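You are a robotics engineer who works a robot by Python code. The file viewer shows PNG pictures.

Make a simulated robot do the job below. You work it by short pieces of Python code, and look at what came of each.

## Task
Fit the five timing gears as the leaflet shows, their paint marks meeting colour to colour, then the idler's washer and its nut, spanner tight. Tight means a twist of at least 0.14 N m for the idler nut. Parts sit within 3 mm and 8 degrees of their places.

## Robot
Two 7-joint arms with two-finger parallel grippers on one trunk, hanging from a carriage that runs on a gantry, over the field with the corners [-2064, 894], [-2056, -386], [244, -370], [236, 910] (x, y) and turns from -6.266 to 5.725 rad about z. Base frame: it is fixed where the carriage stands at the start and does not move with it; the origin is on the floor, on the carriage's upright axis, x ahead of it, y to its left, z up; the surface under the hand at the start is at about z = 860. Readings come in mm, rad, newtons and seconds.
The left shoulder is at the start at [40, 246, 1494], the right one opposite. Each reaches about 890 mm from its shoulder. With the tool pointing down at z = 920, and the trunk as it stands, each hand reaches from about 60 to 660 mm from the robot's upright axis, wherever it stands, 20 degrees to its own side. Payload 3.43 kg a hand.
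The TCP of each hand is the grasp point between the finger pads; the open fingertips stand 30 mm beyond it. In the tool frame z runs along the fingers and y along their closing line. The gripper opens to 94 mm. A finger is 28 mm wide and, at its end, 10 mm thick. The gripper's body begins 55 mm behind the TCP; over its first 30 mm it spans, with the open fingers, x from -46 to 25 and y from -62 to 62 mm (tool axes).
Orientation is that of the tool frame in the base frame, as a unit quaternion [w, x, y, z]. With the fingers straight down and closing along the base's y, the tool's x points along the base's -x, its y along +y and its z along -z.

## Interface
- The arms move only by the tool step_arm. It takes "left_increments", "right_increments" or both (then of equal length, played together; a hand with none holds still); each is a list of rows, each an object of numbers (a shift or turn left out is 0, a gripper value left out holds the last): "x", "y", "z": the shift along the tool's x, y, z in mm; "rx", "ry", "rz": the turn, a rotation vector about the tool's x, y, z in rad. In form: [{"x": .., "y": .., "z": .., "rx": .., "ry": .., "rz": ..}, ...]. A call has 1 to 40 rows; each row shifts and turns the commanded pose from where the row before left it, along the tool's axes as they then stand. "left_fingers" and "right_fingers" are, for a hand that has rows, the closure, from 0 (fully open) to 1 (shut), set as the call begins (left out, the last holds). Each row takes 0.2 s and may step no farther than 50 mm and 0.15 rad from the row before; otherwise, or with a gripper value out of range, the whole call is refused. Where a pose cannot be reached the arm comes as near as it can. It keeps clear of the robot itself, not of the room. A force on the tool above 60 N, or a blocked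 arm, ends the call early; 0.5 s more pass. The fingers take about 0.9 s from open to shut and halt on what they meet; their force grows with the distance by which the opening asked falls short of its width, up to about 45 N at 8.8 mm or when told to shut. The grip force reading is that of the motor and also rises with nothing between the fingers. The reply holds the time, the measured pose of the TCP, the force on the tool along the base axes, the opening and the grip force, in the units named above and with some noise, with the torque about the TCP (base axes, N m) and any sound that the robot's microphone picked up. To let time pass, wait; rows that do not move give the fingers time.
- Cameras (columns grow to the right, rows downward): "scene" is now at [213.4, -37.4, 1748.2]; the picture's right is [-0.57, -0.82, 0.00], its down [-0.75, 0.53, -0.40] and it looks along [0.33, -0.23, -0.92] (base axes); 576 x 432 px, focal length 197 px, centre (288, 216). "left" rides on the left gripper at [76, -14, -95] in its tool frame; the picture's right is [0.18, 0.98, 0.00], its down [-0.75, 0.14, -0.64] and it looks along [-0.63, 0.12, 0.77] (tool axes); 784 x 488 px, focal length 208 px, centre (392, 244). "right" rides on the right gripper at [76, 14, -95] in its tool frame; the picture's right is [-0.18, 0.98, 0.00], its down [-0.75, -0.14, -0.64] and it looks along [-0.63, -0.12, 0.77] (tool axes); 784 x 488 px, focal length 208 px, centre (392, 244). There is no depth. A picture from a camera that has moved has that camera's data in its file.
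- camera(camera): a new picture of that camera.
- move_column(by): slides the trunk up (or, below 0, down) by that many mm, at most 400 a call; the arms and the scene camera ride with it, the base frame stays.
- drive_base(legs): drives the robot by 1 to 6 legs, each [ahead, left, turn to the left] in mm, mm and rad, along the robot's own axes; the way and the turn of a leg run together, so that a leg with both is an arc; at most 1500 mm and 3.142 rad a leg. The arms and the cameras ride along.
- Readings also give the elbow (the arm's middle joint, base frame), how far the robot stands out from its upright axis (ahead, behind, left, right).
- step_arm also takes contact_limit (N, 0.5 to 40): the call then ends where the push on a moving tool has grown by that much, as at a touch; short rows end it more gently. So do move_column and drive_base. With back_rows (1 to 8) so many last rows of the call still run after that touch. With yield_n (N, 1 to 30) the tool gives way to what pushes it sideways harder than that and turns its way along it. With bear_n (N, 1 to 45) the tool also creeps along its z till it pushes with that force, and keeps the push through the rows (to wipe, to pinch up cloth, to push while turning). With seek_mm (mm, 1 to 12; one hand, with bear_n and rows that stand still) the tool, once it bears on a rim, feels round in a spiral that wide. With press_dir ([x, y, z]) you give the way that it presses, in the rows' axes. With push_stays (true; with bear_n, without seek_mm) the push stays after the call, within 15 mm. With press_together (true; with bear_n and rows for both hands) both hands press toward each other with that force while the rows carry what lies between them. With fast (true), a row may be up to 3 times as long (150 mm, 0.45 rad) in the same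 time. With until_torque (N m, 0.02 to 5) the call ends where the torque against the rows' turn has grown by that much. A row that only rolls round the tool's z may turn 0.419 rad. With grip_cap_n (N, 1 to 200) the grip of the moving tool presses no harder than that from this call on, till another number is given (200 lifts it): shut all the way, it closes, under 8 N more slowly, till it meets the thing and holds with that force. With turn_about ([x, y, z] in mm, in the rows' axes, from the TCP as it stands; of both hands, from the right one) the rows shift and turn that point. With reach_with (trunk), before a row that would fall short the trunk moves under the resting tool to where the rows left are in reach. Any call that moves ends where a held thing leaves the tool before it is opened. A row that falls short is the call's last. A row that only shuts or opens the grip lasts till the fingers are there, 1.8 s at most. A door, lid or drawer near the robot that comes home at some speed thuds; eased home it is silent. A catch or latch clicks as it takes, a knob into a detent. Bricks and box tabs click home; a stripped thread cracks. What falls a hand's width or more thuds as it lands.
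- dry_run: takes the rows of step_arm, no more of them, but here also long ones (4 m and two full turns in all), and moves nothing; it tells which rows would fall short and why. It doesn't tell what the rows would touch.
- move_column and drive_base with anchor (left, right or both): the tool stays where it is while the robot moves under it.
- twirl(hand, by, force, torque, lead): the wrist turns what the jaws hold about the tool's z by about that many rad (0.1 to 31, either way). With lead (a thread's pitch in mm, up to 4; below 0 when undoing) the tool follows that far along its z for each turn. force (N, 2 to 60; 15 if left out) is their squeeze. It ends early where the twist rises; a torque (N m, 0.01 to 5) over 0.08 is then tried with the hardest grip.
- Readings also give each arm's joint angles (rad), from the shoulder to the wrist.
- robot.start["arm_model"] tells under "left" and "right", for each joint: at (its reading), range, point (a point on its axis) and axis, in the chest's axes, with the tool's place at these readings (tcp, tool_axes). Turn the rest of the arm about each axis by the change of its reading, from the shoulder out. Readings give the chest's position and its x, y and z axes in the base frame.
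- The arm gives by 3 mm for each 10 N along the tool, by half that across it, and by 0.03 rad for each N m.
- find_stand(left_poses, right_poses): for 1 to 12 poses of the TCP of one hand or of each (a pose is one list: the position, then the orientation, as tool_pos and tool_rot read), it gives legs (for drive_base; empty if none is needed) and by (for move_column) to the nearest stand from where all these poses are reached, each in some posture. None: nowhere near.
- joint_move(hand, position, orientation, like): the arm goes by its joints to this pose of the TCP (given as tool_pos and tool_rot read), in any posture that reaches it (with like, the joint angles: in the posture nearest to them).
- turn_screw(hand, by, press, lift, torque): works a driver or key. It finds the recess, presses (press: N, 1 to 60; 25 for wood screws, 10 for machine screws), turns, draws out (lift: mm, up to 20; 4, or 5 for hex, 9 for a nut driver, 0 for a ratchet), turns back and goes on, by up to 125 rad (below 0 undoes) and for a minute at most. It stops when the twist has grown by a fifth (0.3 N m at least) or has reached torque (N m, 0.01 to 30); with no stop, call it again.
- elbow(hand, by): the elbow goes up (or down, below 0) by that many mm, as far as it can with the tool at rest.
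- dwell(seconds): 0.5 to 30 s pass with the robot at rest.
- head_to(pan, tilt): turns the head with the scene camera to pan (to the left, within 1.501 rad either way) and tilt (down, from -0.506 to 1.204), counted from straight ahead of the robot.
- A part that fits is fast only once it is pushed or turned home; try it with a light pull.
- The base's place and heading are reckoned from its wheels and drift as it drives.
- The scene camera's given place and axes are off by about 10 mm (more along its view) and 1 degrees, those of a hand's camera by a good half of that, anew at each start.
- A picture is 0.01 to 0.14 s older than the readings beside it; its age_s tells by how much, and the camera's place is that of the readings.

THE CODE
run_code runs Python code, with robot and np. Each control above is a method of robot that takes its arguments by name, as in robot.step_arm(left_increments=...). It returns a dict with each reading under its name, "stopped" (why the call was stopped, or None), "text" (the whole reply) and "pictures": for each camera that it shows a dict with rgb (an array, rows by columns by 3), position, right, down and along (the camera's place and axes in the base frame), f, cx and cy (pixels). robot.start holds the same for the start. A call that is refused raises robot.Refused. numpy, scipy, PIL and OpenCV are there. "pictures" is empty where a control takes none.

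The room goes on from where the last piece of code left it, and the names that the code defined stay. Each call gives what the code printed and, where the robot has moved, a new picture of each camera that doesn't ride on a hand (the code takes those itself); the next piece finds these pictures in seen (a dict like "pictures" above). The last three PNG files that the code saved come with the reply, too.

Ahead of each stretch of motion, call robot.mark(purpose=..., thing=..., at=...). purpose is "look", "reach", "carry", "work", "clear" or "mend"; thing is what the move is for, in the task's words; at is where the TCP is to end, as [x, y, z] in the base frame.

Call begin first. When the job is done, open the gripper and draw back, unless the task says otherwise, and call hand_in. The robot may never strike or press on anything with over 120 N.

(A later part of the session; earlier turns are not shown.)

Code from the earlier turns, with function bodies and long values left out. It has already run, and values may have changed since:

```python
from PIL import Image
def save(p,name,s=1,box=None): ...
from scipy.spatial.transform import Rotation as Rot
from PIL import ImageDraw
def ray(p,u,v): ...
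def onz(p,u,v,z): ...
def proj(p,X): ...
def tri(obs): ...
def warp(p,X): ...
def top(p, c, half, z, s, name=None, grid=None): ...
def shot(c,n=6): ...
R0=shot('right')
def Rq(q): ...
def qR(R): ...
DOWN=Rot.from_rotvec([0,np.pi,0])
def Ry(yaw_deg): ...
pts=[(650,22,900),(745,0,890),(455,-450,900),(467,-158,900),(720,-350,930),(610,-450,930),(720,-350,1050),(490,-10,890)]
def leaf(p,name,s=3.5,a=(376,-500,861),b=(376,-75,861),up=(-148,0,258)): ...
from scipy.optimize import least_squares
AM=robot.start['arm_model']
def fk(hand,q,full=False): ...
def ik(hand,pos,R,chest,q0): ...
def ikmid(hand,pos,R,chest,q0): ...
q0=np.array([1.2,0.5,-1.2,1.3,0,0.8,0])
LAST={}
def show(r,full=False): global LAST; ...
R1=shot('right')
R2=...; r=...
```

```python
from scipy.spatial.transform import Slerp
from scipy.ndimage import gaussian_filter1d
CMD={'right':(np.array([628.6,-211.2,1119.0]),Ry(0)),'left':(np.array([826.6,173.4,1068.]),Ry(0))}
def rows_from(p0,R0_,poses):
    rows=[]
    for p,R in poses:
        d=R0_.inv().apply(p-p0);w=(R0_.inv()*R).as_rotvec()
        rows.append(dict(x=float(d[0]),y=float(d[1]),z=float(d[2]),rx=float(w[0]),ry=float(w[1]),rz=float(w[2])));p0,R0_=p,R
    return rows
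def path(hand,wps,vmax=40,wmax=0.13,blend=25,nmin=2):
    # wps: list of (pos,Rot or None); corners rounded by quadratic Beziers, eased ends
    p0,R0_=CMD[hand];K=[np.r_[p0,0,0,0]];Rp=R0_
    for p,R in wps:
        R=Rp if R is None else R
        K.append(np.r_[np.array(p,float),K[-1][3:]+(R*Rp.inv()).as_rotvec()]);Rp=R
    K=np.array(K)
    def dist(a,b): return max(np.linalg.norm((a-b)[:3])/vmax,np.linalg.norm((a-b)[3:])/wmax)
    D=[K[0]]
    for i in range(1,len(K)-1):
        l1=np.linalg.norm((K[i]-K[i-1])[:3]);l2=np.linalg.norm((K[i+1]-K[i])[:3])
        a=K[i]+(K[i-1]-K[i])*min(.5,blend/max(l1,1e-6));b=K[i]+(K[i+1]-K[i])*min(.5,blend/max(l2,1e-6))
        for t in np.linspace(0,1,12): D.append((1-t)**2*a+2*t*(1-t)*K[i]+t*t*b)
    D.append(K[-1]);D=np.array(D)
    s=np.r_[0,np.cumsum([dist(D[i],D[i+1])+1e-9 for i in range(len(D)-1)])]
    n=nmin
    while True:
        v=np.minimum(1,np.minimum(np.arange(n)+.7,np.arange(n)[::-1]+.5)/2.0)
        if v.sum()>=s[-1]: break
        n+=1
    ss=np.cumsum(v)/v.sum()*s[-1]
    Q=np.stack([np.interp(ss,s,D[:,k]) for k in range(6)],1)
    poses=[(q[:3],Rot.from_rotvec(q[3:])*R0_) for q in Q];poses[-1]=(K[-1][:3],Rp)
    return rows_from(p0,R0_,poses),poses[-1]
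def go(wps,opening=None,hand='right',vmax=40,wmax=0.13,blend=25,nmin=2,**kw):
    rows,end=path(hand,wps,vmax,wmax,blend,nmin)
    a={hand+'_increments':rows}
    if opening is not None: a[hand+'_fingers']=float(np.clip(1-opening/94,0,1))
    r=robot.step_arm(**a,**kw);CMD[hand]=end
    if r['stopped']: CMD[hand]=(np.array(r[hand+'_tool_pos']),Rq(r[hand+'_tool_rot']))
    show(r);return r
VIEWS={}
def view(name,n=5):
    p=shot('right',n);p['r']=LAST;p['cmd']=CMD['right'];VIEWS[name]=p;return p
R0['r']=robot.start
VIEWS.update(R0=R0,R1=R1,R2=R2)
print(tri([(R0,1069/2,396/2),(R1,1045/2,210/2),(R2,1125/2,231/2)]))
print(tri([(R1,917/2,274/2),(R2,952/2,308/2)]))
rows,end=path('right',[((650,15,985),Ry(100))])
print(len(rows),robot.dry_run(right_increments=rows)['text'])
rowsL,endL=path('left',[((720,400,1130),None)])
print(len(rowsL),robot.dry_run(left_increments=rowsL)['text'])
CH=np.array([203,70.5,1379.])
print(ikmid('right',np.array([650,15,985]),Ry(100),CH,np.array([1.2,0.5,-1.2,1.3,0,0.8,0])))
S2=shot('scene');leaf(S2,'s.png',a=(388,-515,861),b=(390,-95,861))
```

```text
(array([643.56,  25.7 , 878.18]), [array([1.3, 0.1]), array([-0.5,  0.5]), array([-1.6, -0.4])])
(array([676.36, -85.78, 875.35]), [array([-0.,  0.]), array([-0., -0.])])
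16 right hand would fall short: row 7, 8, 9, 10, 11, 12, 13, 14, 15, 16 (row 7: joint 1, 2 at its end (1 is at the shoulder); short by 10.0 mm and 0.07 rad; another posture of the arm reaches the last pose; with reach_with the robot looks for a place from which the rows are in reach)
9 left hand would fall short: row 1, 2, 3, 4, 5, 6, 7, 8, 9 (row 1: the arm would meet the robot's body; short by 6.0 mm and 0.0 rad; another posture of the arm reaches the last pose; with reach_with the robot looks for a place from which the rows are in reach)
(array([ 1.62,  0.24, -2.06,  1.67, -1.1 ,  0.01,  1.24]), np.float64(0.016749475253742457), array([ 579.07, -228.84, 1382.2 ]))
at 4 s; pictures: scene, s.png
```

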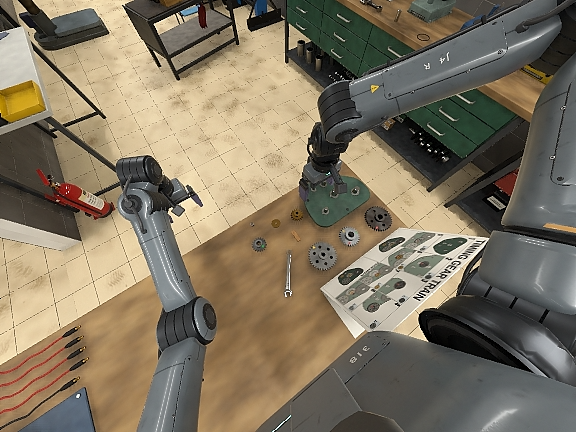

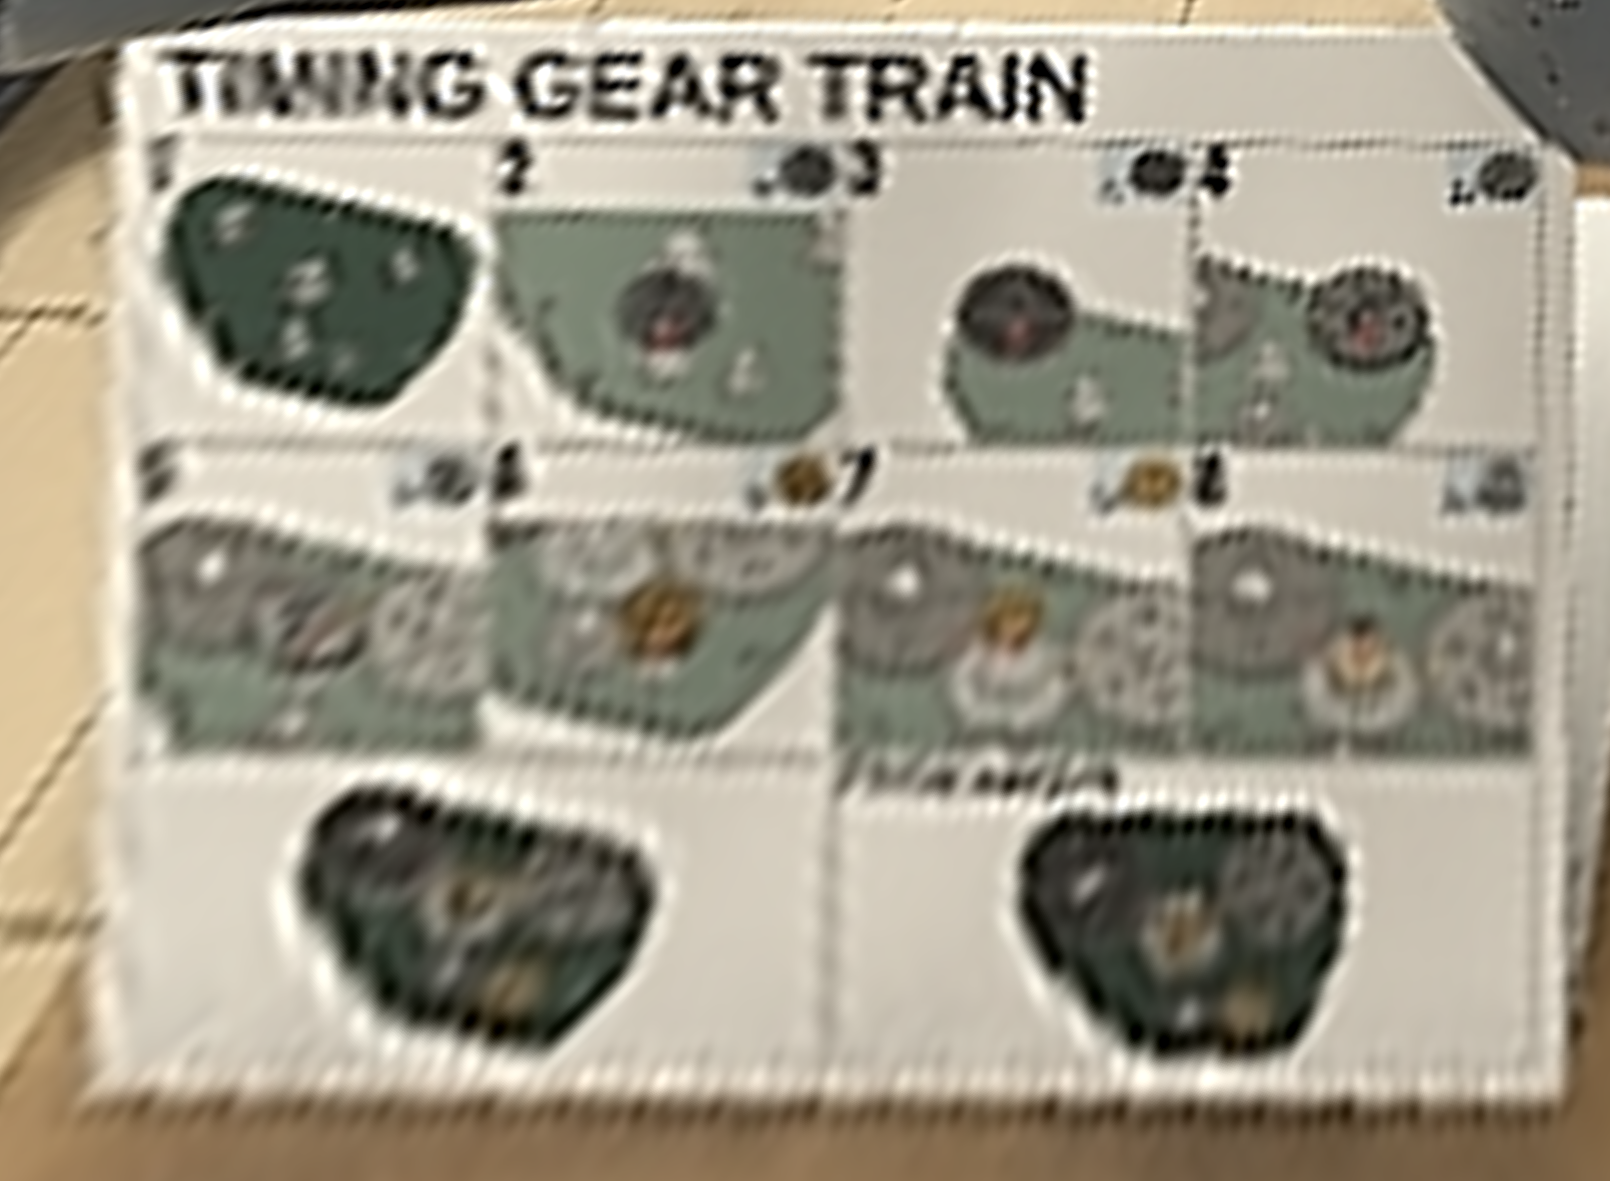

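```python
for tgt,R in [((826,380,1068),None),((800,380,1040),None),((820,380,1100),Rot.from_euler('y',-25,degrees=True)*Ry(0)),((800,400,1100),Rot.from_euler('z',20,degrees=True)*Rot.from_euler('y',-25,degrees=True)*Ry(0))]:
    rowsL,endL=path('left',[(tgt,R)])
    print(tgt,len(rowsL),robot.dry_run(left_increments=rowsL)['text'])
qa=np.array(LAST['right_joint angles'])
for qb0 in ([1.2,0.5,-1.2,1.3,0,0.8,0],):
    qb,e,el=ikmid('right',np.array([650,15,1000]),Ry(100),CH,np.array(qb0))
    for t in np.linspace(0,1,9):
        p,R,pp=fk('right',qa+(qb-qa)*t,True);print((p+CH).round(),R[:,2],(pp[3]+CH).round())
```

```text
(826, 380, 1068) 7 left hand would fall short: row 3, 4, 5, 6, 7 (row 3: the arm would meet the robot's body; short by 29.0 mm and 0.0 rad; another posture of the arm reaches the last pose; with reach_with the robot looks for a place from which the rows are in reach)
(800, 380, 1040) 8 left hand would fall short: row 3, 4, 5, 6, 7, 8 (row 3: the arm would meet the robot's body; short by 21.0 mm and 0.0 rad; another posture of the arm reaches the last pose; with reach_with the robot looks for a place from which the rows are in reach)
(820, 380, 1100) 8 every row is in reach
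(800, 400, 1100) 8 every row is in reach
[ 628. -213. 1118.] [-0. -0. -1.] [ 456. -391. 1534.]
[ 627. -343. 1137.] [ 0.1   0.02 -0.99] [ 364. -458. 1525.]
[ 597. -399. 1105.] [ 0.15  0.14 -0.98] [ 294. -501. 1465.]
[ 584. -367. 1042.] [ 0.16  0.33 -0.93] [ 272. -515. 1376.]
[ 597. -265.  993.] [ 0.11  0.52 -0.85] [ 306. -499. 1293.]
[ 612. -135.  978.] [-0.01  0.62 -0.79] [ 382. -456. 1245.]
[611. -24. 984.] [-0.15  0.56 -0.81] [ 472. -392. 1251.]
[611.  29. 988.] [-0.18  0.34 -0.92] [ 545. -314. 1307.]
[ 650.   15. 1000.] [ 0.  0. -1.] [ 579. -229. 1397.]
at 4 s; pictures: scene
```

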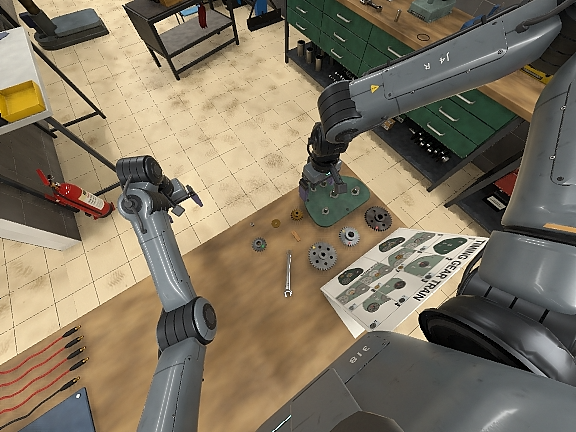

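```python
robot.mark(purpose='clear',thing='room for reaching the timing gears',at=[800,400,1100])
r=go([((800,400,1100),Rot.from_euler('z',20,degrees=True)*Rot.from_euler('y',-25,degrees=True)*Ry(0))],hand='left')
print(r['left_tool_pos'],r['left_elbow'])
qb,e,el=ikmid('right',np.array([648,20,1015]),Ry(100),CH,np.array([1.2,0.5,-1.2,1.3,0,0.8,0]))
robot.mark(purpose='reach',thing='small green-marked timing gear',at=[648,20,1015])
r=robot.joint_move(hand='right',position=[648,20,1015],orientation=qR(Ry(100)),like=[float(x) for x in qb]);show(r)
CMD['right']=(np.array([648,20,1015.]),Ry(100))
p=view('R3');save(p,'r.png',2)
```

```text
t 6.0 stop None pos [629.4, -211.6, 1119.2] yaw,tilt [359.89   0.    -0.11] F [0.4, 0.1, 0.6] T [0.01, 0.0, -0.01] open 94.2 0.0 q [-0.845, 2.4, 0.604, 2.091, -0.96, 0.248, 2.74] chest [203.5, 70.2, 1379.8]
   > left joints allow a turn about the tool's z of: [0.349, -3.491]
[798.2, 400.8, 1100.1] [414.8, 351.3, 1093.2]
Traceback (most recent call last):
  File "code10", line 7, in <module>
    r=robot.joint_move(hand='right',position=[648,20,1015],orientation=qR(Ry(100)),like=[float(x) for x in qb]);show(r)
Refused: it found no way there; nothing moved
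at 6 s; pictures: scene
```

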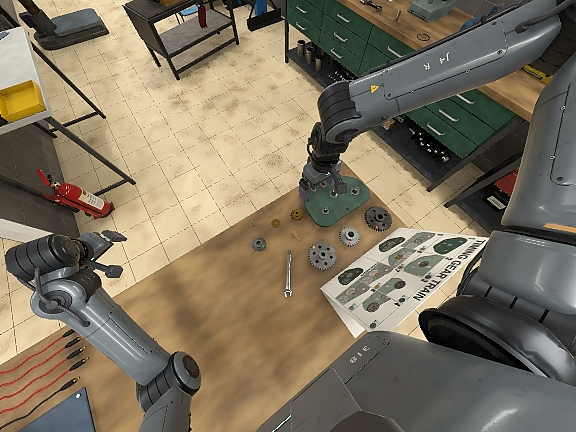

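```python
tg=np.array([650,-150,1040.])
qb,e,el=ikmid('right',tg,Ry(195),CH,np.array([1.2,0.5,-1.2,1.3,0,0.8,0]));print(qb,e,el)
for t in np.linspace(0,1,9):
    p,R,pp=fk('right',qa+(qb-qa)*t,True);print((p+CH).round(),R[:,2],(pp[3]+CH).round())
robot.mark(purpose='reach',thing='small green-marked timing gear',at=list(tg))
r=robot.joint_move(hand='right',position=list(tg),orientation=qR(Ry(195)),like=[float(x) for x in qb]);show(r)
CMD['right']=(tg,Ry(195))
p=view('R3');save(p,'r.png',2)
```

```text
[ 1.78  0.7  -2.1   1.91 -1.15  0.03 -0.66] 0.017193635269712435 [ 515.91 -374.37 1421.77]
[ 628. -213. 1118.] [-0. -0. -1.] [ 456. -391. 1534.]
[ 625. -339. 1146.] [ 0.09 -0.03 -1.  ] [ 369. -447. 1540.]
[ 592. -404. 1133.] [ 0.13  0.04 -0.99] [ 298. -488. 1502.]
[ 571. -399. 1087.] [ 0.15  0.18 -0.97] [ 264. -511. 1435.]
[ 575. -338. 1041.] [ 0.13  0.34 -0.93] [ 276. -514. 1365.]
[ 592. -249. 1016.] [ 0.06  0.45 -0.89] [ 328. -499. 1317.]
[ 606. -169. 1012.] [-0.03  0.44 -0.9 ] [ 401. -469. 1309.]
[ 619. -130. 1018.] [-0.07  0.28 -0.96] [ 471. -426. 1346.]
[ 650. -150. 1040.] [ 0.  0. -1.] [ 516. -374. 1422.]
t 11.9 stop None pos [651.4, -149.9, 1040.4] yaw,tilt [195.06  -0.03  -0.23] F [-0.4, 0.1, -0.4] T [0.0, -0.03, -0.01] open 94.2 0.2 q [1.758, 0.717, -2.054, 1.909, -1.189, 0.016, -0.67] chest [202.7, 71.4, 1376.3]
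at 12 s; pictures: scene, r.png
```

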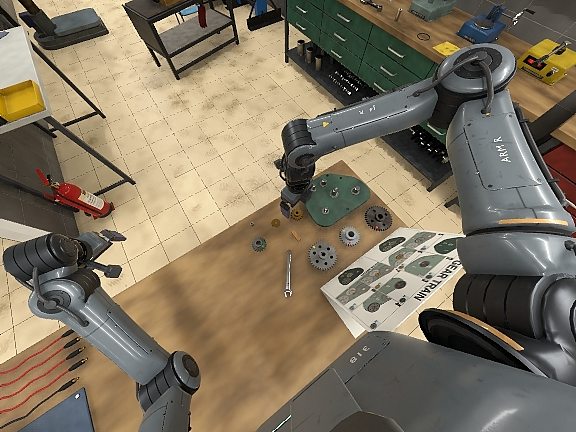

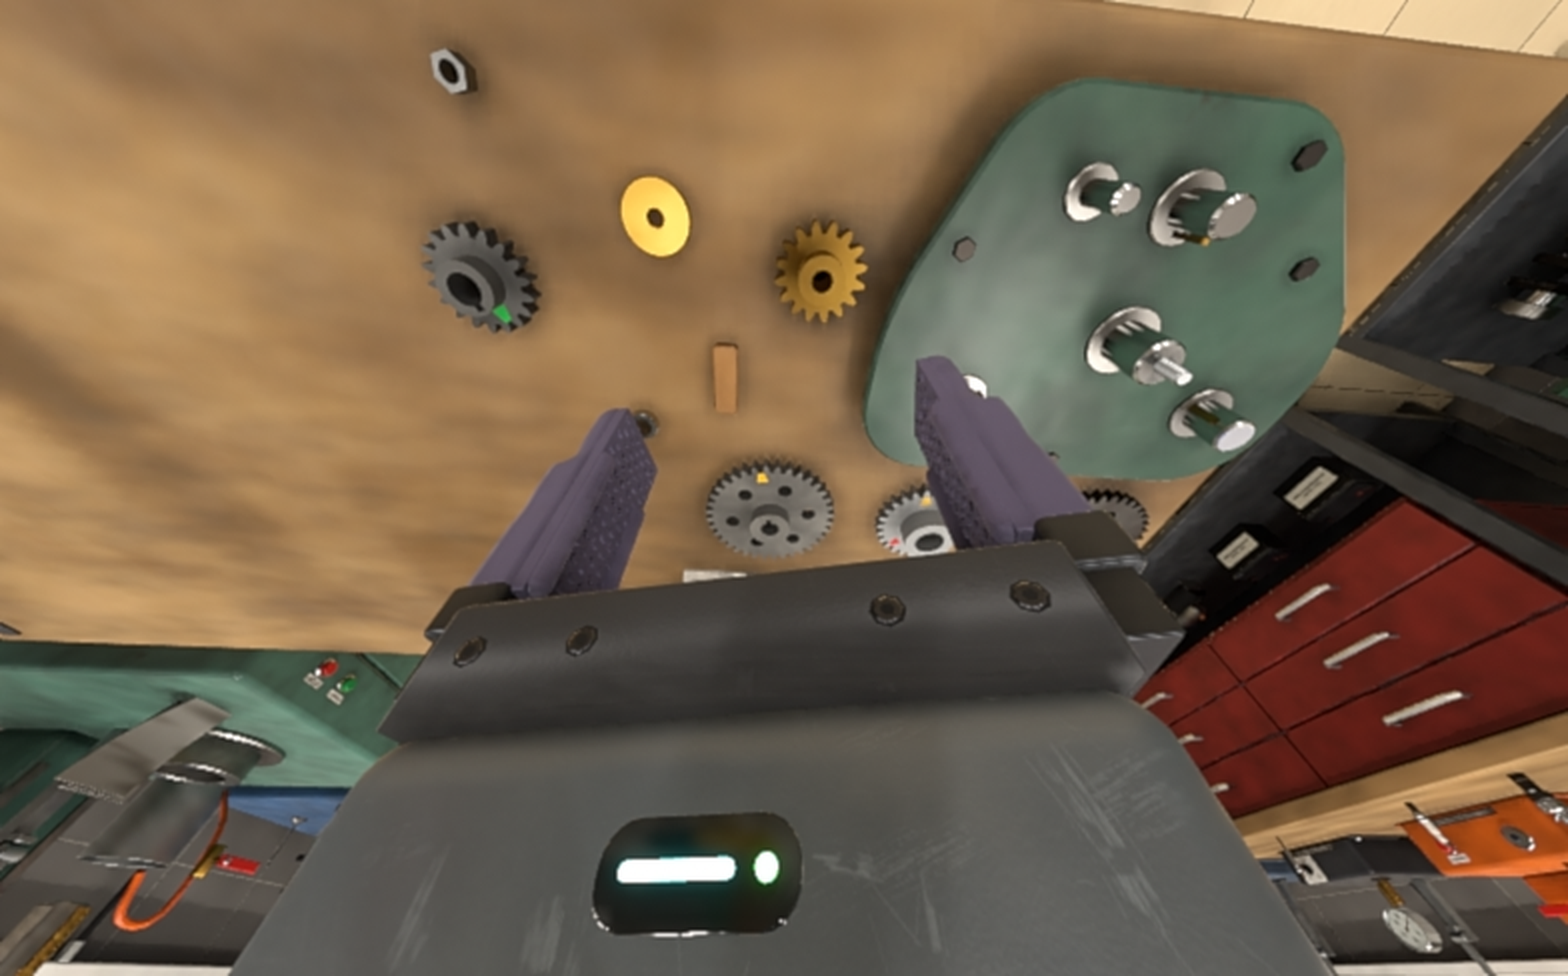

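```python
OBS={ # 2x pixel coords, rough
'R0':dict(b1=(738.5,387.5),b2=(845,461),b3=(710,485),b4=(746.5,504),g1=(1069,396.5),g5=(899,437),ring=(1004,326),g3=(918,266.5),g4=(777,293),g2=(629,310.5),tc=(673,521)),
'R1':dict(b1=(600,190),b2=(759,315.5),b3=(592.5,352.5),b4=(643.5,383.5),g1=(1045,210),g5=(826,277.5),ring=(954,92),w=(917,274.5),n=(999,311.5),g2=(425,49),tc=(567,419),g4=(627,14)),
'R2':dict(b1=(539,205),b2=(752,360.5),b3=(545.5,403.5),g1=(1125,231),g5=(836.5,316),ring=(1015,73),w=(952,308.5),n=(1051.5,352.5),tc=(524,473),s2=(448,311),s3=(677,261),s4=(579,363)),
'R3':dict(b2=(964.5,250),b3=(1306,269.5),b4=(1311,155.5),g1=(464,289),g5=(823,280.5),w=(655,217),n=(449,71),g3=(770,527.5),s2=(1236,436),s4=(1184,377),s1=(1236,216),s5=(1126,200),ring=(644,424),g4=(931,543))}
OBS={k:{n:(u/2,v/2,0.6) for n,(u,v) in d.items()} for k,d in OBS.items()}
def camR(p): 
    M=np.stack([p['right'],p['down'],p['along']],1);return Rot.from_matrix(M)
# nominal mount
for k,p in VIEWS.items():
    Rt=Rq(p['r']['right_tool_rot']);print(k,Rt.inv().apply(p['position']-p['r']['right_tool_pos']),np.degrees((Rt.inv()*camR(p)).as_rotvec()))
MT=np.array([76,14,-95.]);MR=Rot.concatenate([Rq(p['r']['right_tool_rot']).inv()*camR(p) for p in VIEWS.values()]).mean()
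def toolpose(p):
    R=camR(p)*MR.inv();t=(p['position']-R.apply(MT)+np.array(p['r']['right_tool_pos']))/2
    return t,R
CAL=np.zeros(8);PT={};DP={}
def cam(name,cal=None,dp=None):
    p=VIEWS[name];cal=CAL if cal is None else cal;dp=DP.get(name,np.zeros(6)) if dp is None else dp
    if 'tp' not in p: p['tp']=toolpose(p)
    t,R=p['tp'];t=t+dp[:3];R=Rot.from_rotvec(dp[3:])*R
    M=(R*MR*Rot.from_rotvec(cal[3:6])).as_matrix()
    return dict(rgb=p['rgb'],position=t+R.apply(MT+cal[:3]),right=M[:,0],down=M[:,1],along=M[:,2],f=208*(1+cal[6]),cx=392.,cy=244.,k=cal[7],tcp=t,R=R)
def proj(p,X):
    X=np.asarray(X,float)-p['position']
    w=X@p['along'];a=(X@p['right'])/w;b=(X@p['down'])/w;g=1+p.get('k',0)*np.minimum(a*a+b*b,6)
    return np.stack([p['cx']+p['f']*a*g,p['cy']+p['f']*b*g],-1)
def ray(p,u,v):
    a0=(u-p['cx'])/p['f'];b0=(v-p['cy'])/p['f'];a,b=a0,b0
    for i in range(8):
        g=1+p.get('k',0)*(a*a+b*b);a,b=a0/g,b0/g
    d=np.array(p['along'])+np.array(p['right'])*a+np.array(p['down'])*b
    return d/np.linalg.norm(d)
EXTRA=[]
def BA(verbose=True,sf=0.005,sk=0.005):
    global CAL
    vs=list(OBS);names=sorted({n for d in OBS.values() for n in d if sum(n in e for e in OBS.values())>1})
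    X0=[tri([(cam(v),*OBS[v][n][:2]) for v in vs if n in OBS[v]])[0] for n in names]
    x0=np.r_[CAL,np.concatenate([DP.get(v,np.zeros(6)) for v in vs]),np.ravel(X0)]
    idx={v:[i for i,n in enumerate(names) if n in OBS[v]] for v in vs}
    ob={v:np.array([OBS[v][names[i]] for i in idx[v]]) for v in vs}
    def f(x):
        cal=x[:8];dps=x[8:8+6*len(vs)].reshape(-1,6);X=x[8+6*len(vs):].reshape(-1,3)
        res=[cal/np.array([5,5,5,.012,.012,.012,sf,sk])]
        for v,dp in zip(vs,dps):
            res.append(dp/np.array([2,2,.7,.002,.002,.003] if v=='R0' else [.7,.7,.7,.002,.002,.002]))
            res.append(((proj(cam(v,cal,dp),X[idx[v]])-ob[v][:,:2])/ob[v][:,2:]).ravel())
        for e in EXTRA: res.append(np.atleast_1d(e(cal,dict(zip(names,X)))))
        return np.concatenate(res)
    s=least_squares(f,x0,loss='soft_l1',f_scale=2,x_scale='jac');x=s.x
    sd=np.sqrt(np.diag(np.linalg.inv(s.jac.T@s.jac)))
    CAL=x[:8]
    for i,v in enumerate(vs): DP[v]=x[8+6*i:14+6*i]
    o=8+6*len(vs)
    for i,n in enumerate(names): PT[n]=x[o+3*i:o+3*i+3]
    print('cal',CAL[:3],np.degrees(CAL[3:6]),CAL[6:]*100,'sd',sd[:3],np.degrees(sd[3:6]),sd[6:8]*100)
    for v in vs:
        e=proj(cam(v),np.array([PT[names[i]] for i in idx[v]]))-ob[v][:,:2];en=np.linalg.norm(e,axis=1)
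        print(v,DP[v][:3],np.degrees(DP[v][3:]),'rms',round(np.sqrt((en**2).mean()),2),[(names[i],round(a,1)) for i,a in zip(idx[v],en) if a>0.8])
    if verbose:
        for i,n in enumerate(names): print(n,PT[n],sd[o+3*i:o+3*i+3])
BA()
```

```text
R0 [ 76.33  13.26 -96.13] [-29.06 -34.74  95.94]
R1 [ 77.53  14.45 -95.03] [-29.12 -34.77  95.96]
R2 [ 75.63  13.46 -95.53] [-29.21 -34.74  95.9 ]
R3 [ 75.49  13.66 -94.29] [-29.   -34.99  96.06]
cal [-4.7   1.28  0.  ] [-0.08  0.24 -0.15] [-0.07 -0.07] sd [1.7  1.37 5.  ] [0.26 0.33 0.39] [0.46 0.37]
R0 [1.91 1.27 0.22] [ 0.05 -0.04  0.06] rms 0.4 [('g4', np.float64(0.9))]
R1 [-0.13 -0.01  0.2 ] [-0.    0.03  0.06] rms 0.35 [('g4', np.float64(1.0))]
R2 [-0.04 -0.12 -0.26] [-0.04 -0.01  0.02] rms 0.3 []
R3 [-0.04 -0.02 -0.16] [ 0.01 -0.01 -0.11] rms 0.4 [('g4', np.float64(0.8)), ('ring', np.float64(0.9))]
b1 [ 561.63 -355.59  892.37] [1.78 1.88 6.22]
b2 [ 687.47 -244.11  891.68] [0.99 1.01 5.78]
b3 [ 693.09 -428.31  892.6 ] [2.37 2.21 5.62]
b4 [ 737.42 -388.78  892.15] [2.16 2.21 5.69]
g1 [645.92  25.12 885.58] [1.9  1.87 5.7 ]
g2 [ 460.25 -444.39  888.93] [2.62 2.82 6.85]
g3 [ 471.81 -155.37  887.24] [1.57 1.71 5.64]
g4 [ 471.04 -292.17  893.71] [1.62 1.77 5.67]
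g5 [ 666.19 -173.5   886.98] [0.78 0.76 5.83]
n [735.24   4.68 870.28] [1.93 2.24 6.14]
ring [552.62 -55.26 867.15] [1.44 1.49 5.81]
s2 [ 605.73 -437.4   918.55] [2.35 2.67 5.65]
s4 [ 648.65 -354.52  940.37] [1.73 1.8  5.55]
tc [ 778.64 -518.7   861.58] [4.33 4.4  7.39]
w [685.39 -79.53 863.47] [1.19 1.3  6.15]
at 12 s; pictures: none, as the robot has not moved
```

```python
def sheet(ims,cols,name):
    w=max(i.width for i in ims);h=max(i.height for i in ims);rows=(len(ims)+cols-1)//cols
    S=Image.new('RGB',(w*cols,h*rows))
    for k,i in enumerate(ims): S.paste(i,(k%cols*w,k//cols*h))
    S.save(name)
top(cam('R3'),(660,-350),(110,140),918.5,6,'a.png',10)
top(cam('R2'),(660,-350),(110,140),918.5,6,'b.png',10)
save(VIEWS['R3'],'c.png',6,(270,160,530,300))
```

```text
at 12 s; pictures: a.png, b.png, c.png
```

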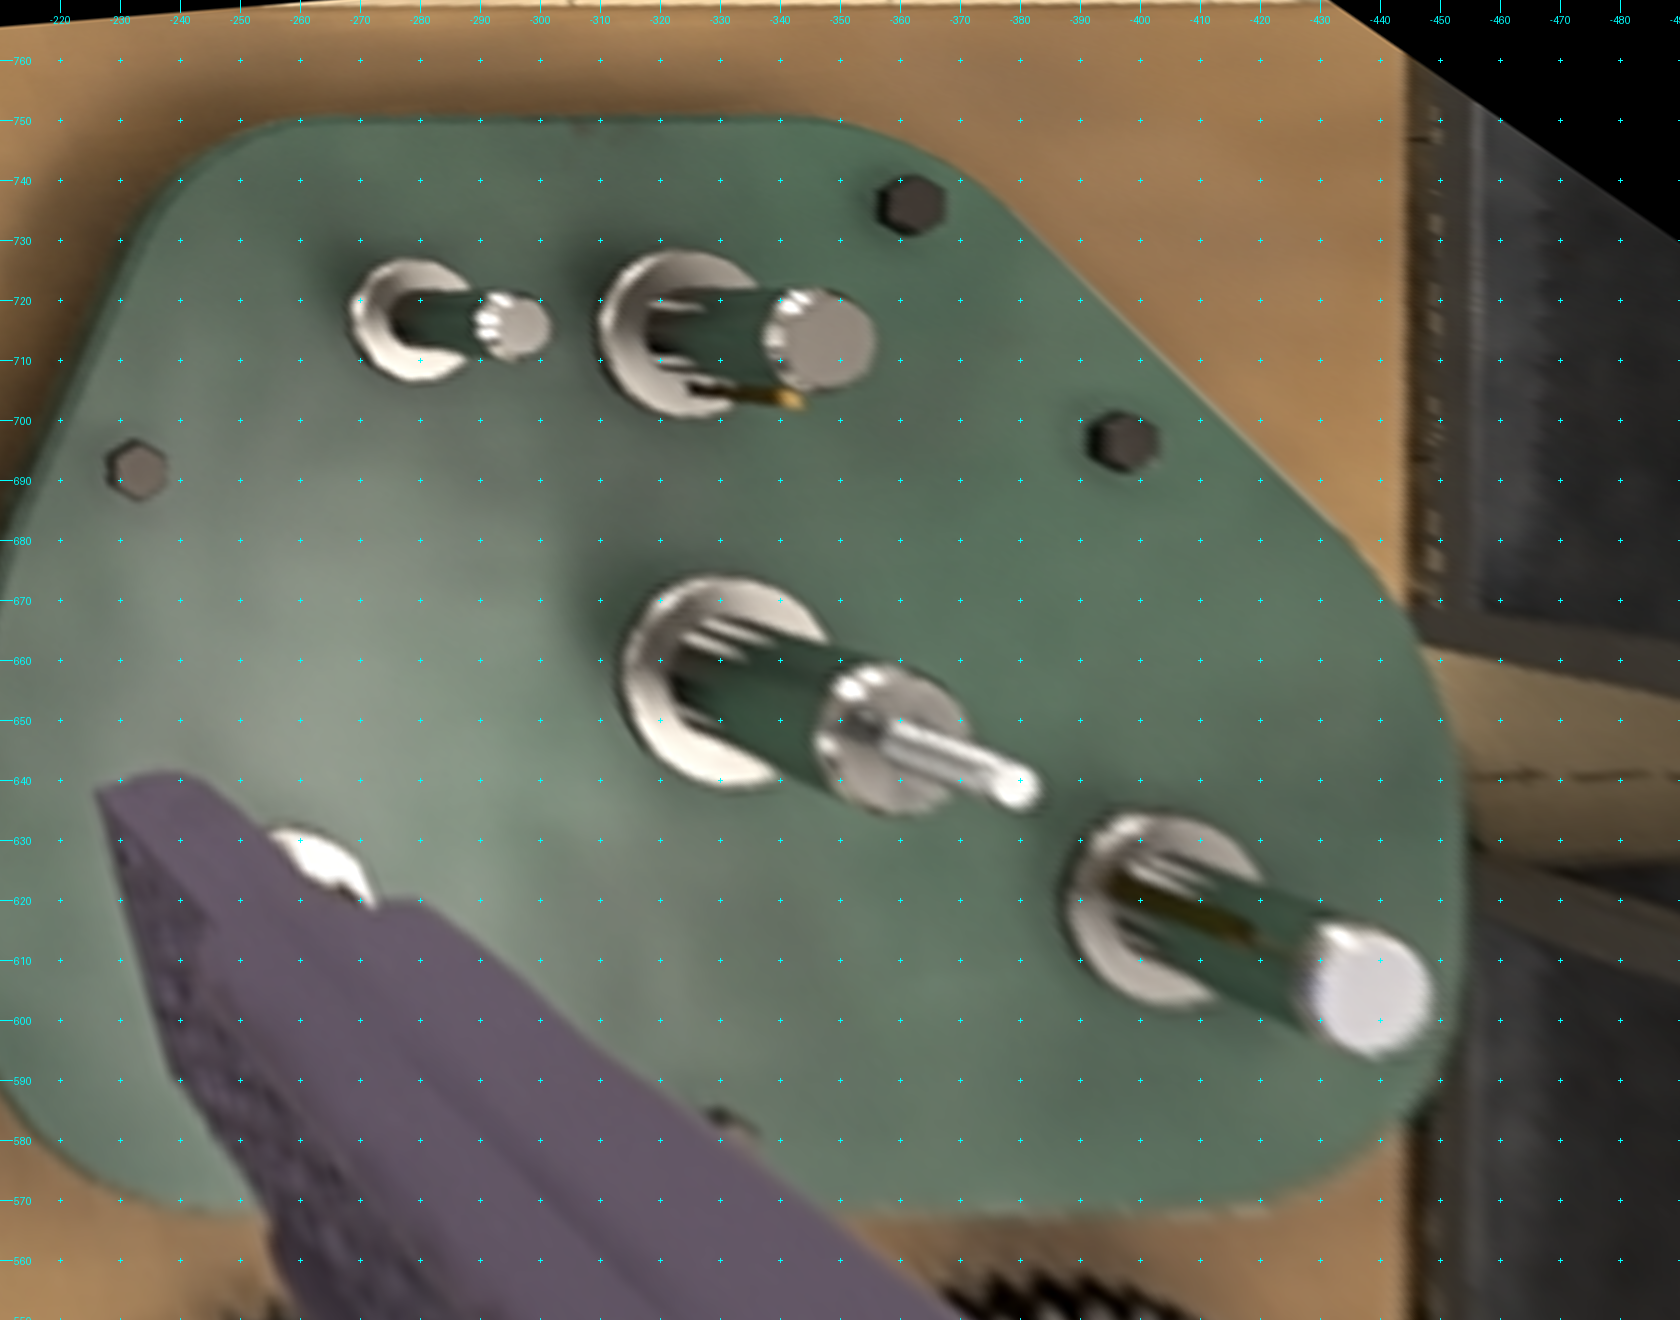

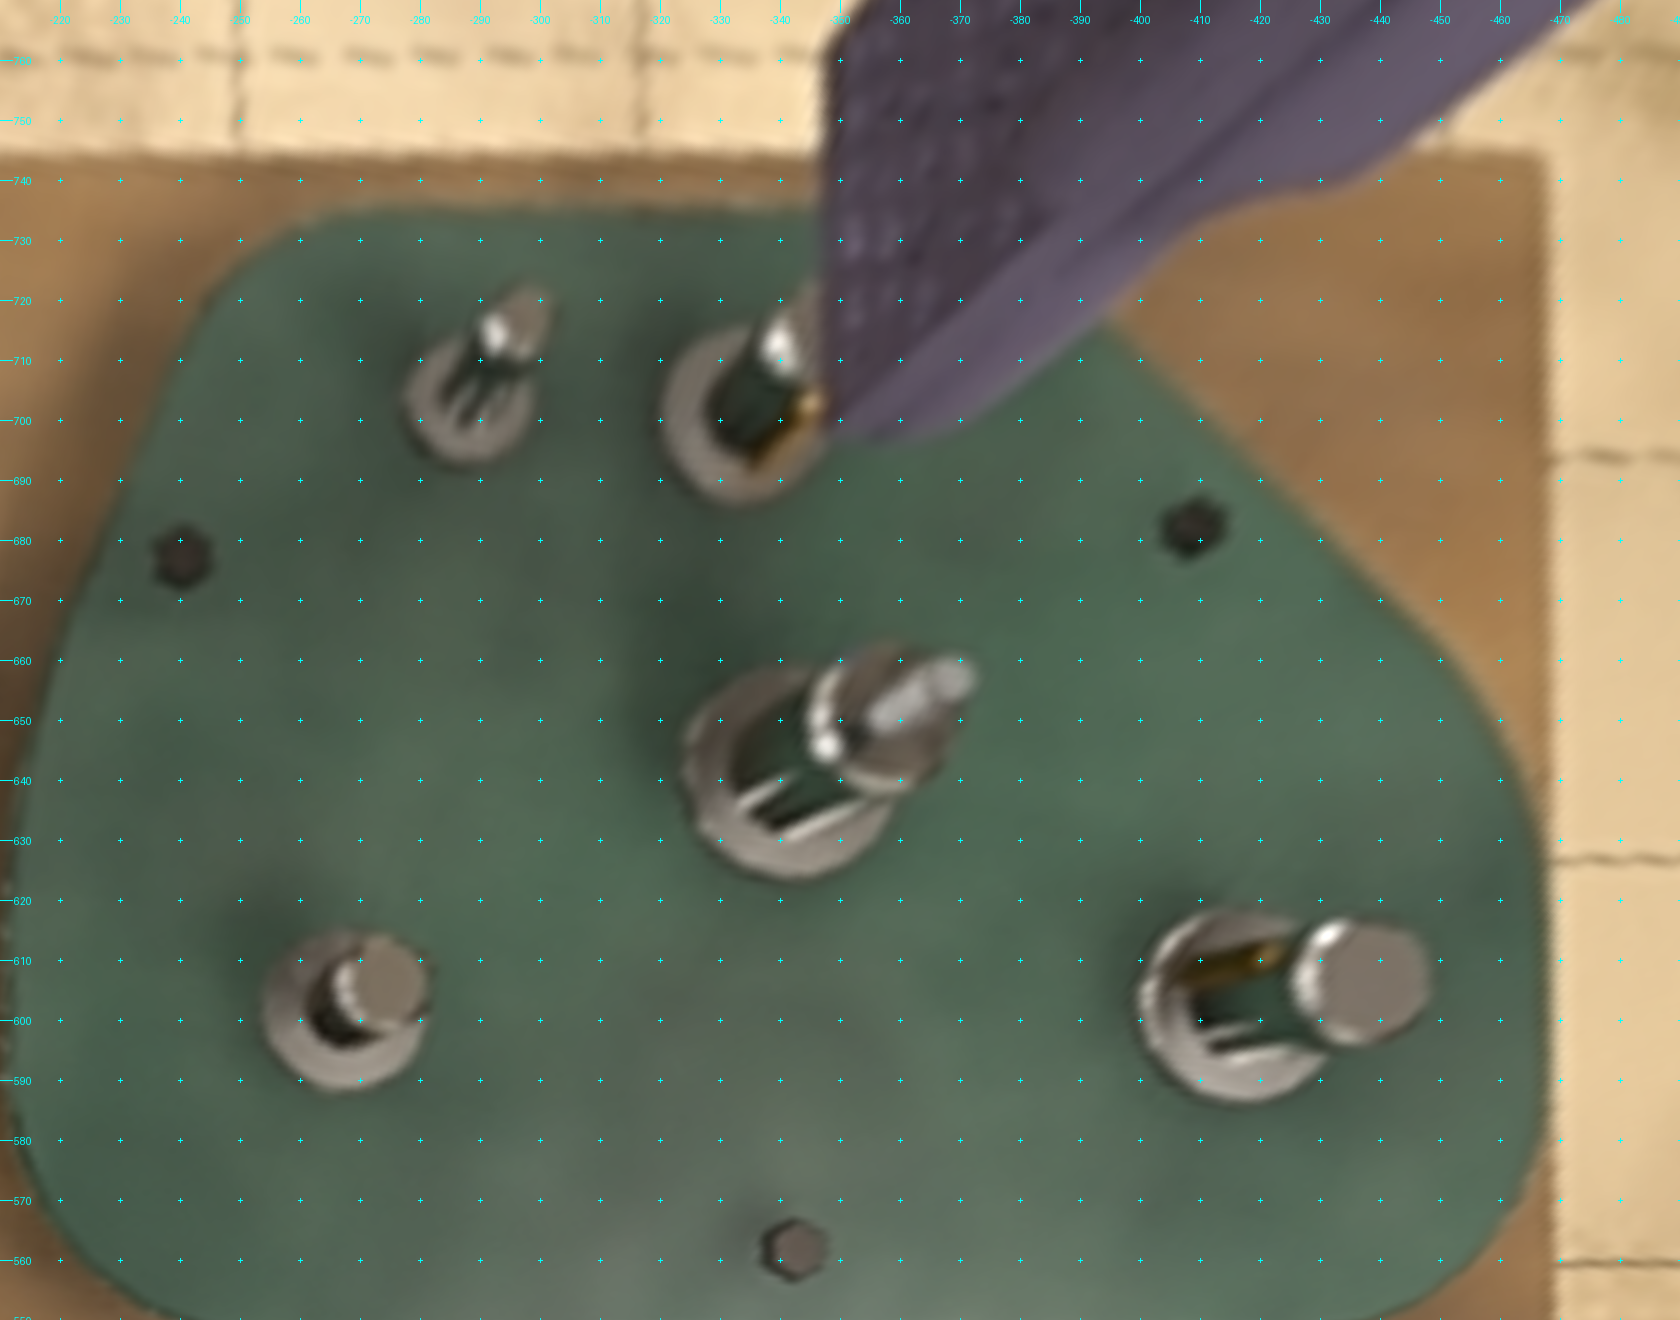

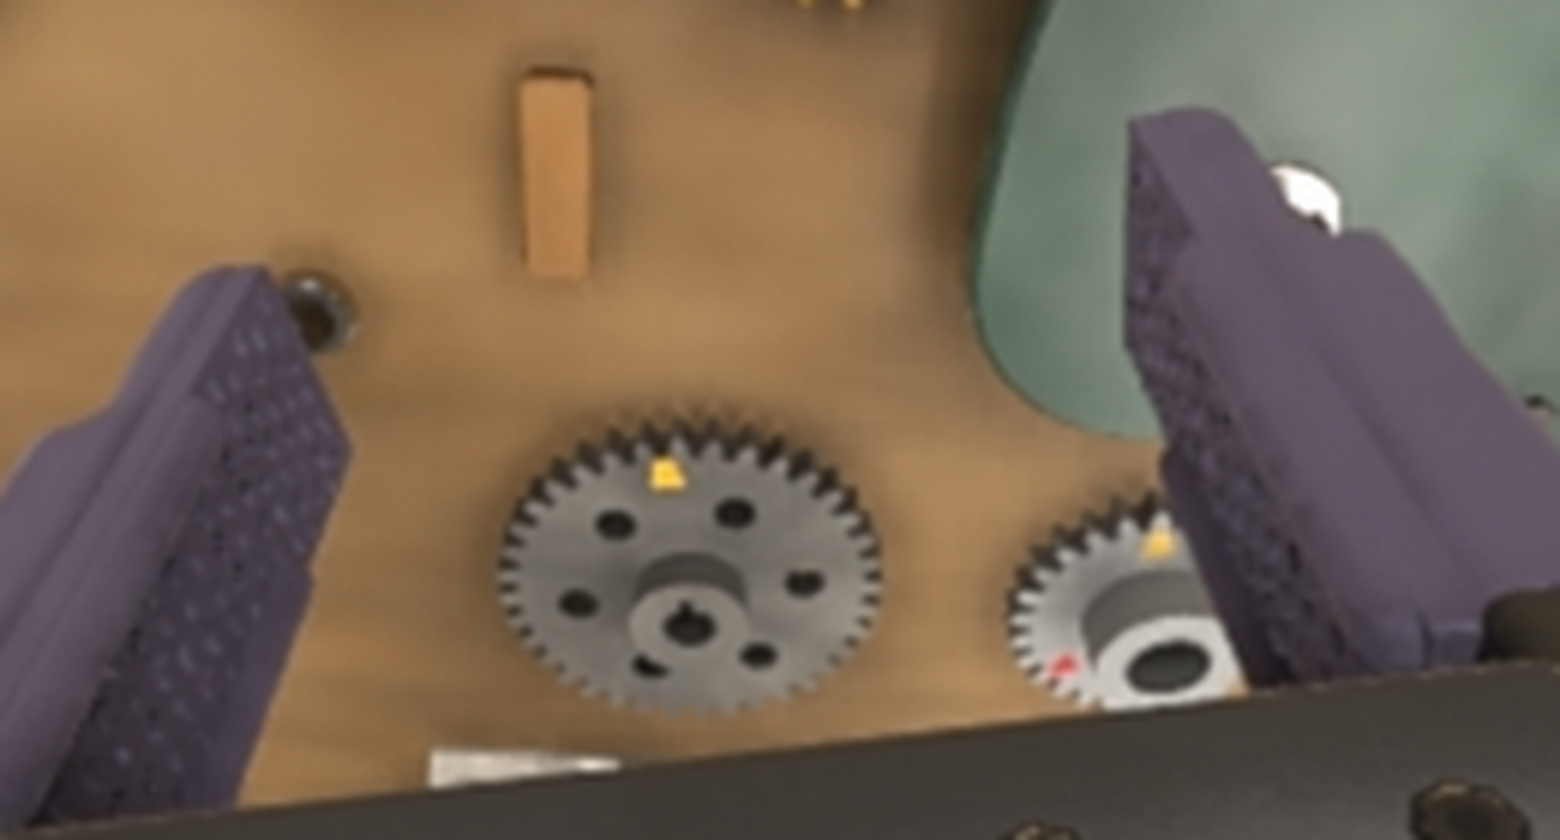

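```python
from scipy.ndimage import map_coordinates
def samp(p,X):
    uv=proj(p,X)-.5
    return np.stack([map_coordinates(p['rgb'][...,c].astype(float),[uv[...,1],uv[...,0]],order=3,mode='nearest') for c in range(3)],-1)
def circ(p,c,r,w=2.0,arc=(0,360),fixr=False,sign=0,it=3):
    c=np.array(c,float);a=np.radians(np.linspace(arc[0],arc[1],72,endpoint=False));U=np.stack([np.cos(a),np.sin(a),0*a],1)
    for k in range(it):
        d=np.linspace(-w,w,41);I=samp(p,c+U[:,None,:]*(r+d)[None,:,None]);G=np.gradient(I,axis=1)
        g=np.linalg.norm(G,axis=2) if sign==0 else np.maximum(sign*G.sum(2),0)
        j=g.argmax(1);ok=(j>0)&(j<40);wt=np.sqrt(np.minimum(g.max(1)/np.median(g.max(1)),1))*ok
        E=c[:2]+U[:,:2]*(r+d[j])[:,None]
        s=least_squares(lambda x:np.r_[wt*(np.linalg.norm(E-x[:2],axis=1)-x[2]),(x[2]-r)*(100 if fixr else 0.01)],np.r_[c[:2],r],loss='cauchy',f_scale=.2)
        c[:2]=s.x[:2];r=s.x[2];w=max(w*.7,1.0)
    return c,r
def patch(p,c,half,circles=(),px=320,label='',lines=()):
    s=px/2/half;im=top(p,c[:2],half,c[2],s);d=ImageDraw.Draw(im)
    def to(X):
        X=np.array(X,float);o=p['position'];Y=o+(X-o)*(c[2]-o[2])/(X[2]-o[2]);return ((c[1]+half-Y[1])*s,(c[0]+half-Y[0])*s)
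    for cc,r in circles:
        for a in np.radians(np.arange(0,360,10)):
            q=to(np.array(cc)+r*np.array([np.cos(a),np.sin(a),0]));d.ellipse([q[0]-1,q[1]-1,q[0]+.5,q[1]+.5],fill='red')
        q=to(cc);d.ellipse([q[0]-1.5,q[1]-1.5,q[0]+1,q[1]+1],fill='red')
    for ln in lines: d.line([to(x) for x in ln],fill='cyan')
    d.text((3,3),label,fill='yellow');return im
def obs(v,n,X,sd=.3,p=None):
    u=proj(p or cam(v),X);OBS.setdefault(v,{})[n]=(u[0],u[1],sd)
for v,d in {'R3':dict(s5=(517,327),s1=(826,341),c5=(415,320),c1=(686,333),c4=(730,682),t4=(897,742),s4=(1018,788),c2=(1166,909),s2=(1374,992),b2=(141,471),b3=(1128,443),b4=(917,205)),
 'R2':dict(s5=(521,318),c5=(470,397),c1=(748,413),c4=(795,768),t4=(893,714),s4=(953,678),c2=(1244,1002),s2=(1370,982),b2=(184,556),b3=(1196,526),b1=(798,1250),c3=(345,1009),s3=(391,983))}.items():
    for n,(a,b) in d.items(): obs(v,n,[770-b/6,-210-a/6,918.5])
FT=np.array([[263,266],[354,452],[1130,120],[1122,345]])/6+[270,160]
def toolcam(cal=None,rgb=None):
    cal=CAL if cal is None else cal
    M=(MR*Rot.from_rotvec(cal[3:6])).as_matrix()
    return dict(rgb=rgb,position=MT+cal[:3],right=M[:,0],down=M[:,1],along=M[:,2],f=208*(1+cal[6]),cx=392.,cy=244.,k=cal[7])
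BA()
print([onz(toolcam(),*f,30) for f in FT])
```

```text
cal [-3.93  1.72 -0.  ] [-0.09  0.2  -0.12] [-0.02  0.16] sd [1.47 1.22 5.  ] [0.2  0.32 0.38] [0.44 0.35]
R0 [1.87 1.08 0.21] [ 0.05 -0.03  0.07] rms 0.46 [('g4', np.float64(1.1))]
R1 [-0.08 -0.11  0.35] [-0.01  0.03  0.07] rms 0.4 [('g4', np.float64(1.1))]
R2 [-0.09  0.   -0.69] [-0.04 -0.01 -0.02] rms 0.28 [('ring', np.float64(0.8))]
R3 [-0.03 -0.02  0.07] [ 0.01 -0.01 -0.08] rms 0.35 [('g4', np.float64(1.0)), ('ring', np.float64(0.9))]
b1 [ 561.42 -355.8   891.05] [1.71 1.85 6.09]
b2 [ 687.84 -244.8   890.6 ] [0.87 0.9  5.65]
b3 [ 692.85 -428.42  891.86] [2.25 2.1  5.54]
b4 [ 737.27 -389.2   891.77] [2.03 2.17 5.63]
c1 [ 713.55 -347.18  890.67] [1.62 1.65 5.62]
c2 [ 606.02 -435.72  892.13] [2.26 2.26 5.56]
c4 [ 648.44 -354.7   891.83] [1.61 1.54 5.59]
c5 [ 716.14 -296.19  891.06] [1.25 1.35 5.67]
g1 [646.16  25.48 884.47] [1.88 1.84 5.66]
g2 [ 460.1  -445.1   886.71] [2.6 2.8 6.8]
g3 [ 471.58 -155.4   886.51] [1.56 1.69 5.61]
g4 [ 471.   -292.29  893.07] [1.62 1.77 5.65]
g5 [ 666.31 -173.54  885.26] [0.75 0.75 5.77]
n [735.64   5.25 868.56] [1.91 2.19 6.02]
ring [552.67 -55.06 866.27] [1.43 1.45 5.77]
s2 [ 605.61 -436.96  919.49] [2.26 2.24 5.47]
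s4 [ 648.21 -354.62  941.61] [1.62 1.45 5.42]
s5 [ 715.89 -296.33  918.36] [1.27 1.3  5.56]
t4 [ 648.34 -355.31  922.87] [1.62 1.48 5.48]
tc [ 778.55 -519.48  860.15] [4.28 4.38 7.29]
w [685.64 -79.06 861.3 ] [1.18 1.27 6.05]
[array([ 12.62, -48.35,  30.  ]), array([-14.31, -48.06,  30.  ]), array([12.49, 47.4 , 30.  ]), array([-15.55,  47.13,  30.  ])]
at 12 s; pictures: none, as the robot has not moved
```

```python
FTX=np.array([[13.6,-47.1,30],[-13.6,-47.1,30],[13.6,47.1,30],[-13.6,47.1,30]])
EXTRA[:]=[lambda cal,X:((proj(toolcam(cal),FTX)-FT)/.6).ravel()]
del OBS['R1']['g4']; del OBS['R3']['ring']
BA(False);print(PT['g1'])
tg=np.r_[PT['g1'][:2],945]
robot.mark(purpose='reach',thing='small green-marked timing gear',at=[tg[0],tg[1],903])
r=go([(tg+[0,-15,30],Ry(190)),(tg,None)],opening=52,blend=40)
p=view('R4');save(p,'r.png',2)
sheet([patch(cam(v),PT['g1'],45,px=700,label=v,circles=[(PT['g1'],15)]) for v in ('R3','R4')],2,'a.png')
```

```text
cal [-3.48  1.75  1.81] [-0.17  0.33 -0.28] [0.01 0.2 ] sd [0.66 0.52 0.74] [0.16 0.19 0.19] [0.42 0.31]
R0 [1.61 0.07 0.27] [ 0.06 -0.04  0.03] rms 0.35 []
R1 [-0.1  -0.03  0.15] [-0.01  0.02  0.06] rms 0.23 []
R2 [-0.01 -0.11 -0.51] [-0.04  0.   -0.02] rms 0.21 []
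R3 [-0.07  0.14  0.07] [-0.   -0.02 -0.07] rms 0.18 []
[645.48  25.38 882.82]
t 13.8 stop None pos [646.8, 26.7, 944.3] yaw,tilt [189.98  -0.1    0.12] F [-0.6, -0.2, -0.5] T [0.02, -0.03, -0.01] open 51.9 0.1 q [1.492, 0.218, -2.012, 1.578, -1.11, -0.079, -0.387] chest [202.6, 71.1, 1378.6]
   > right joints allow a turn about the tool's z of: [3.491, -2.967]
at 14 s; pictures: scene, r.png, a.png
```

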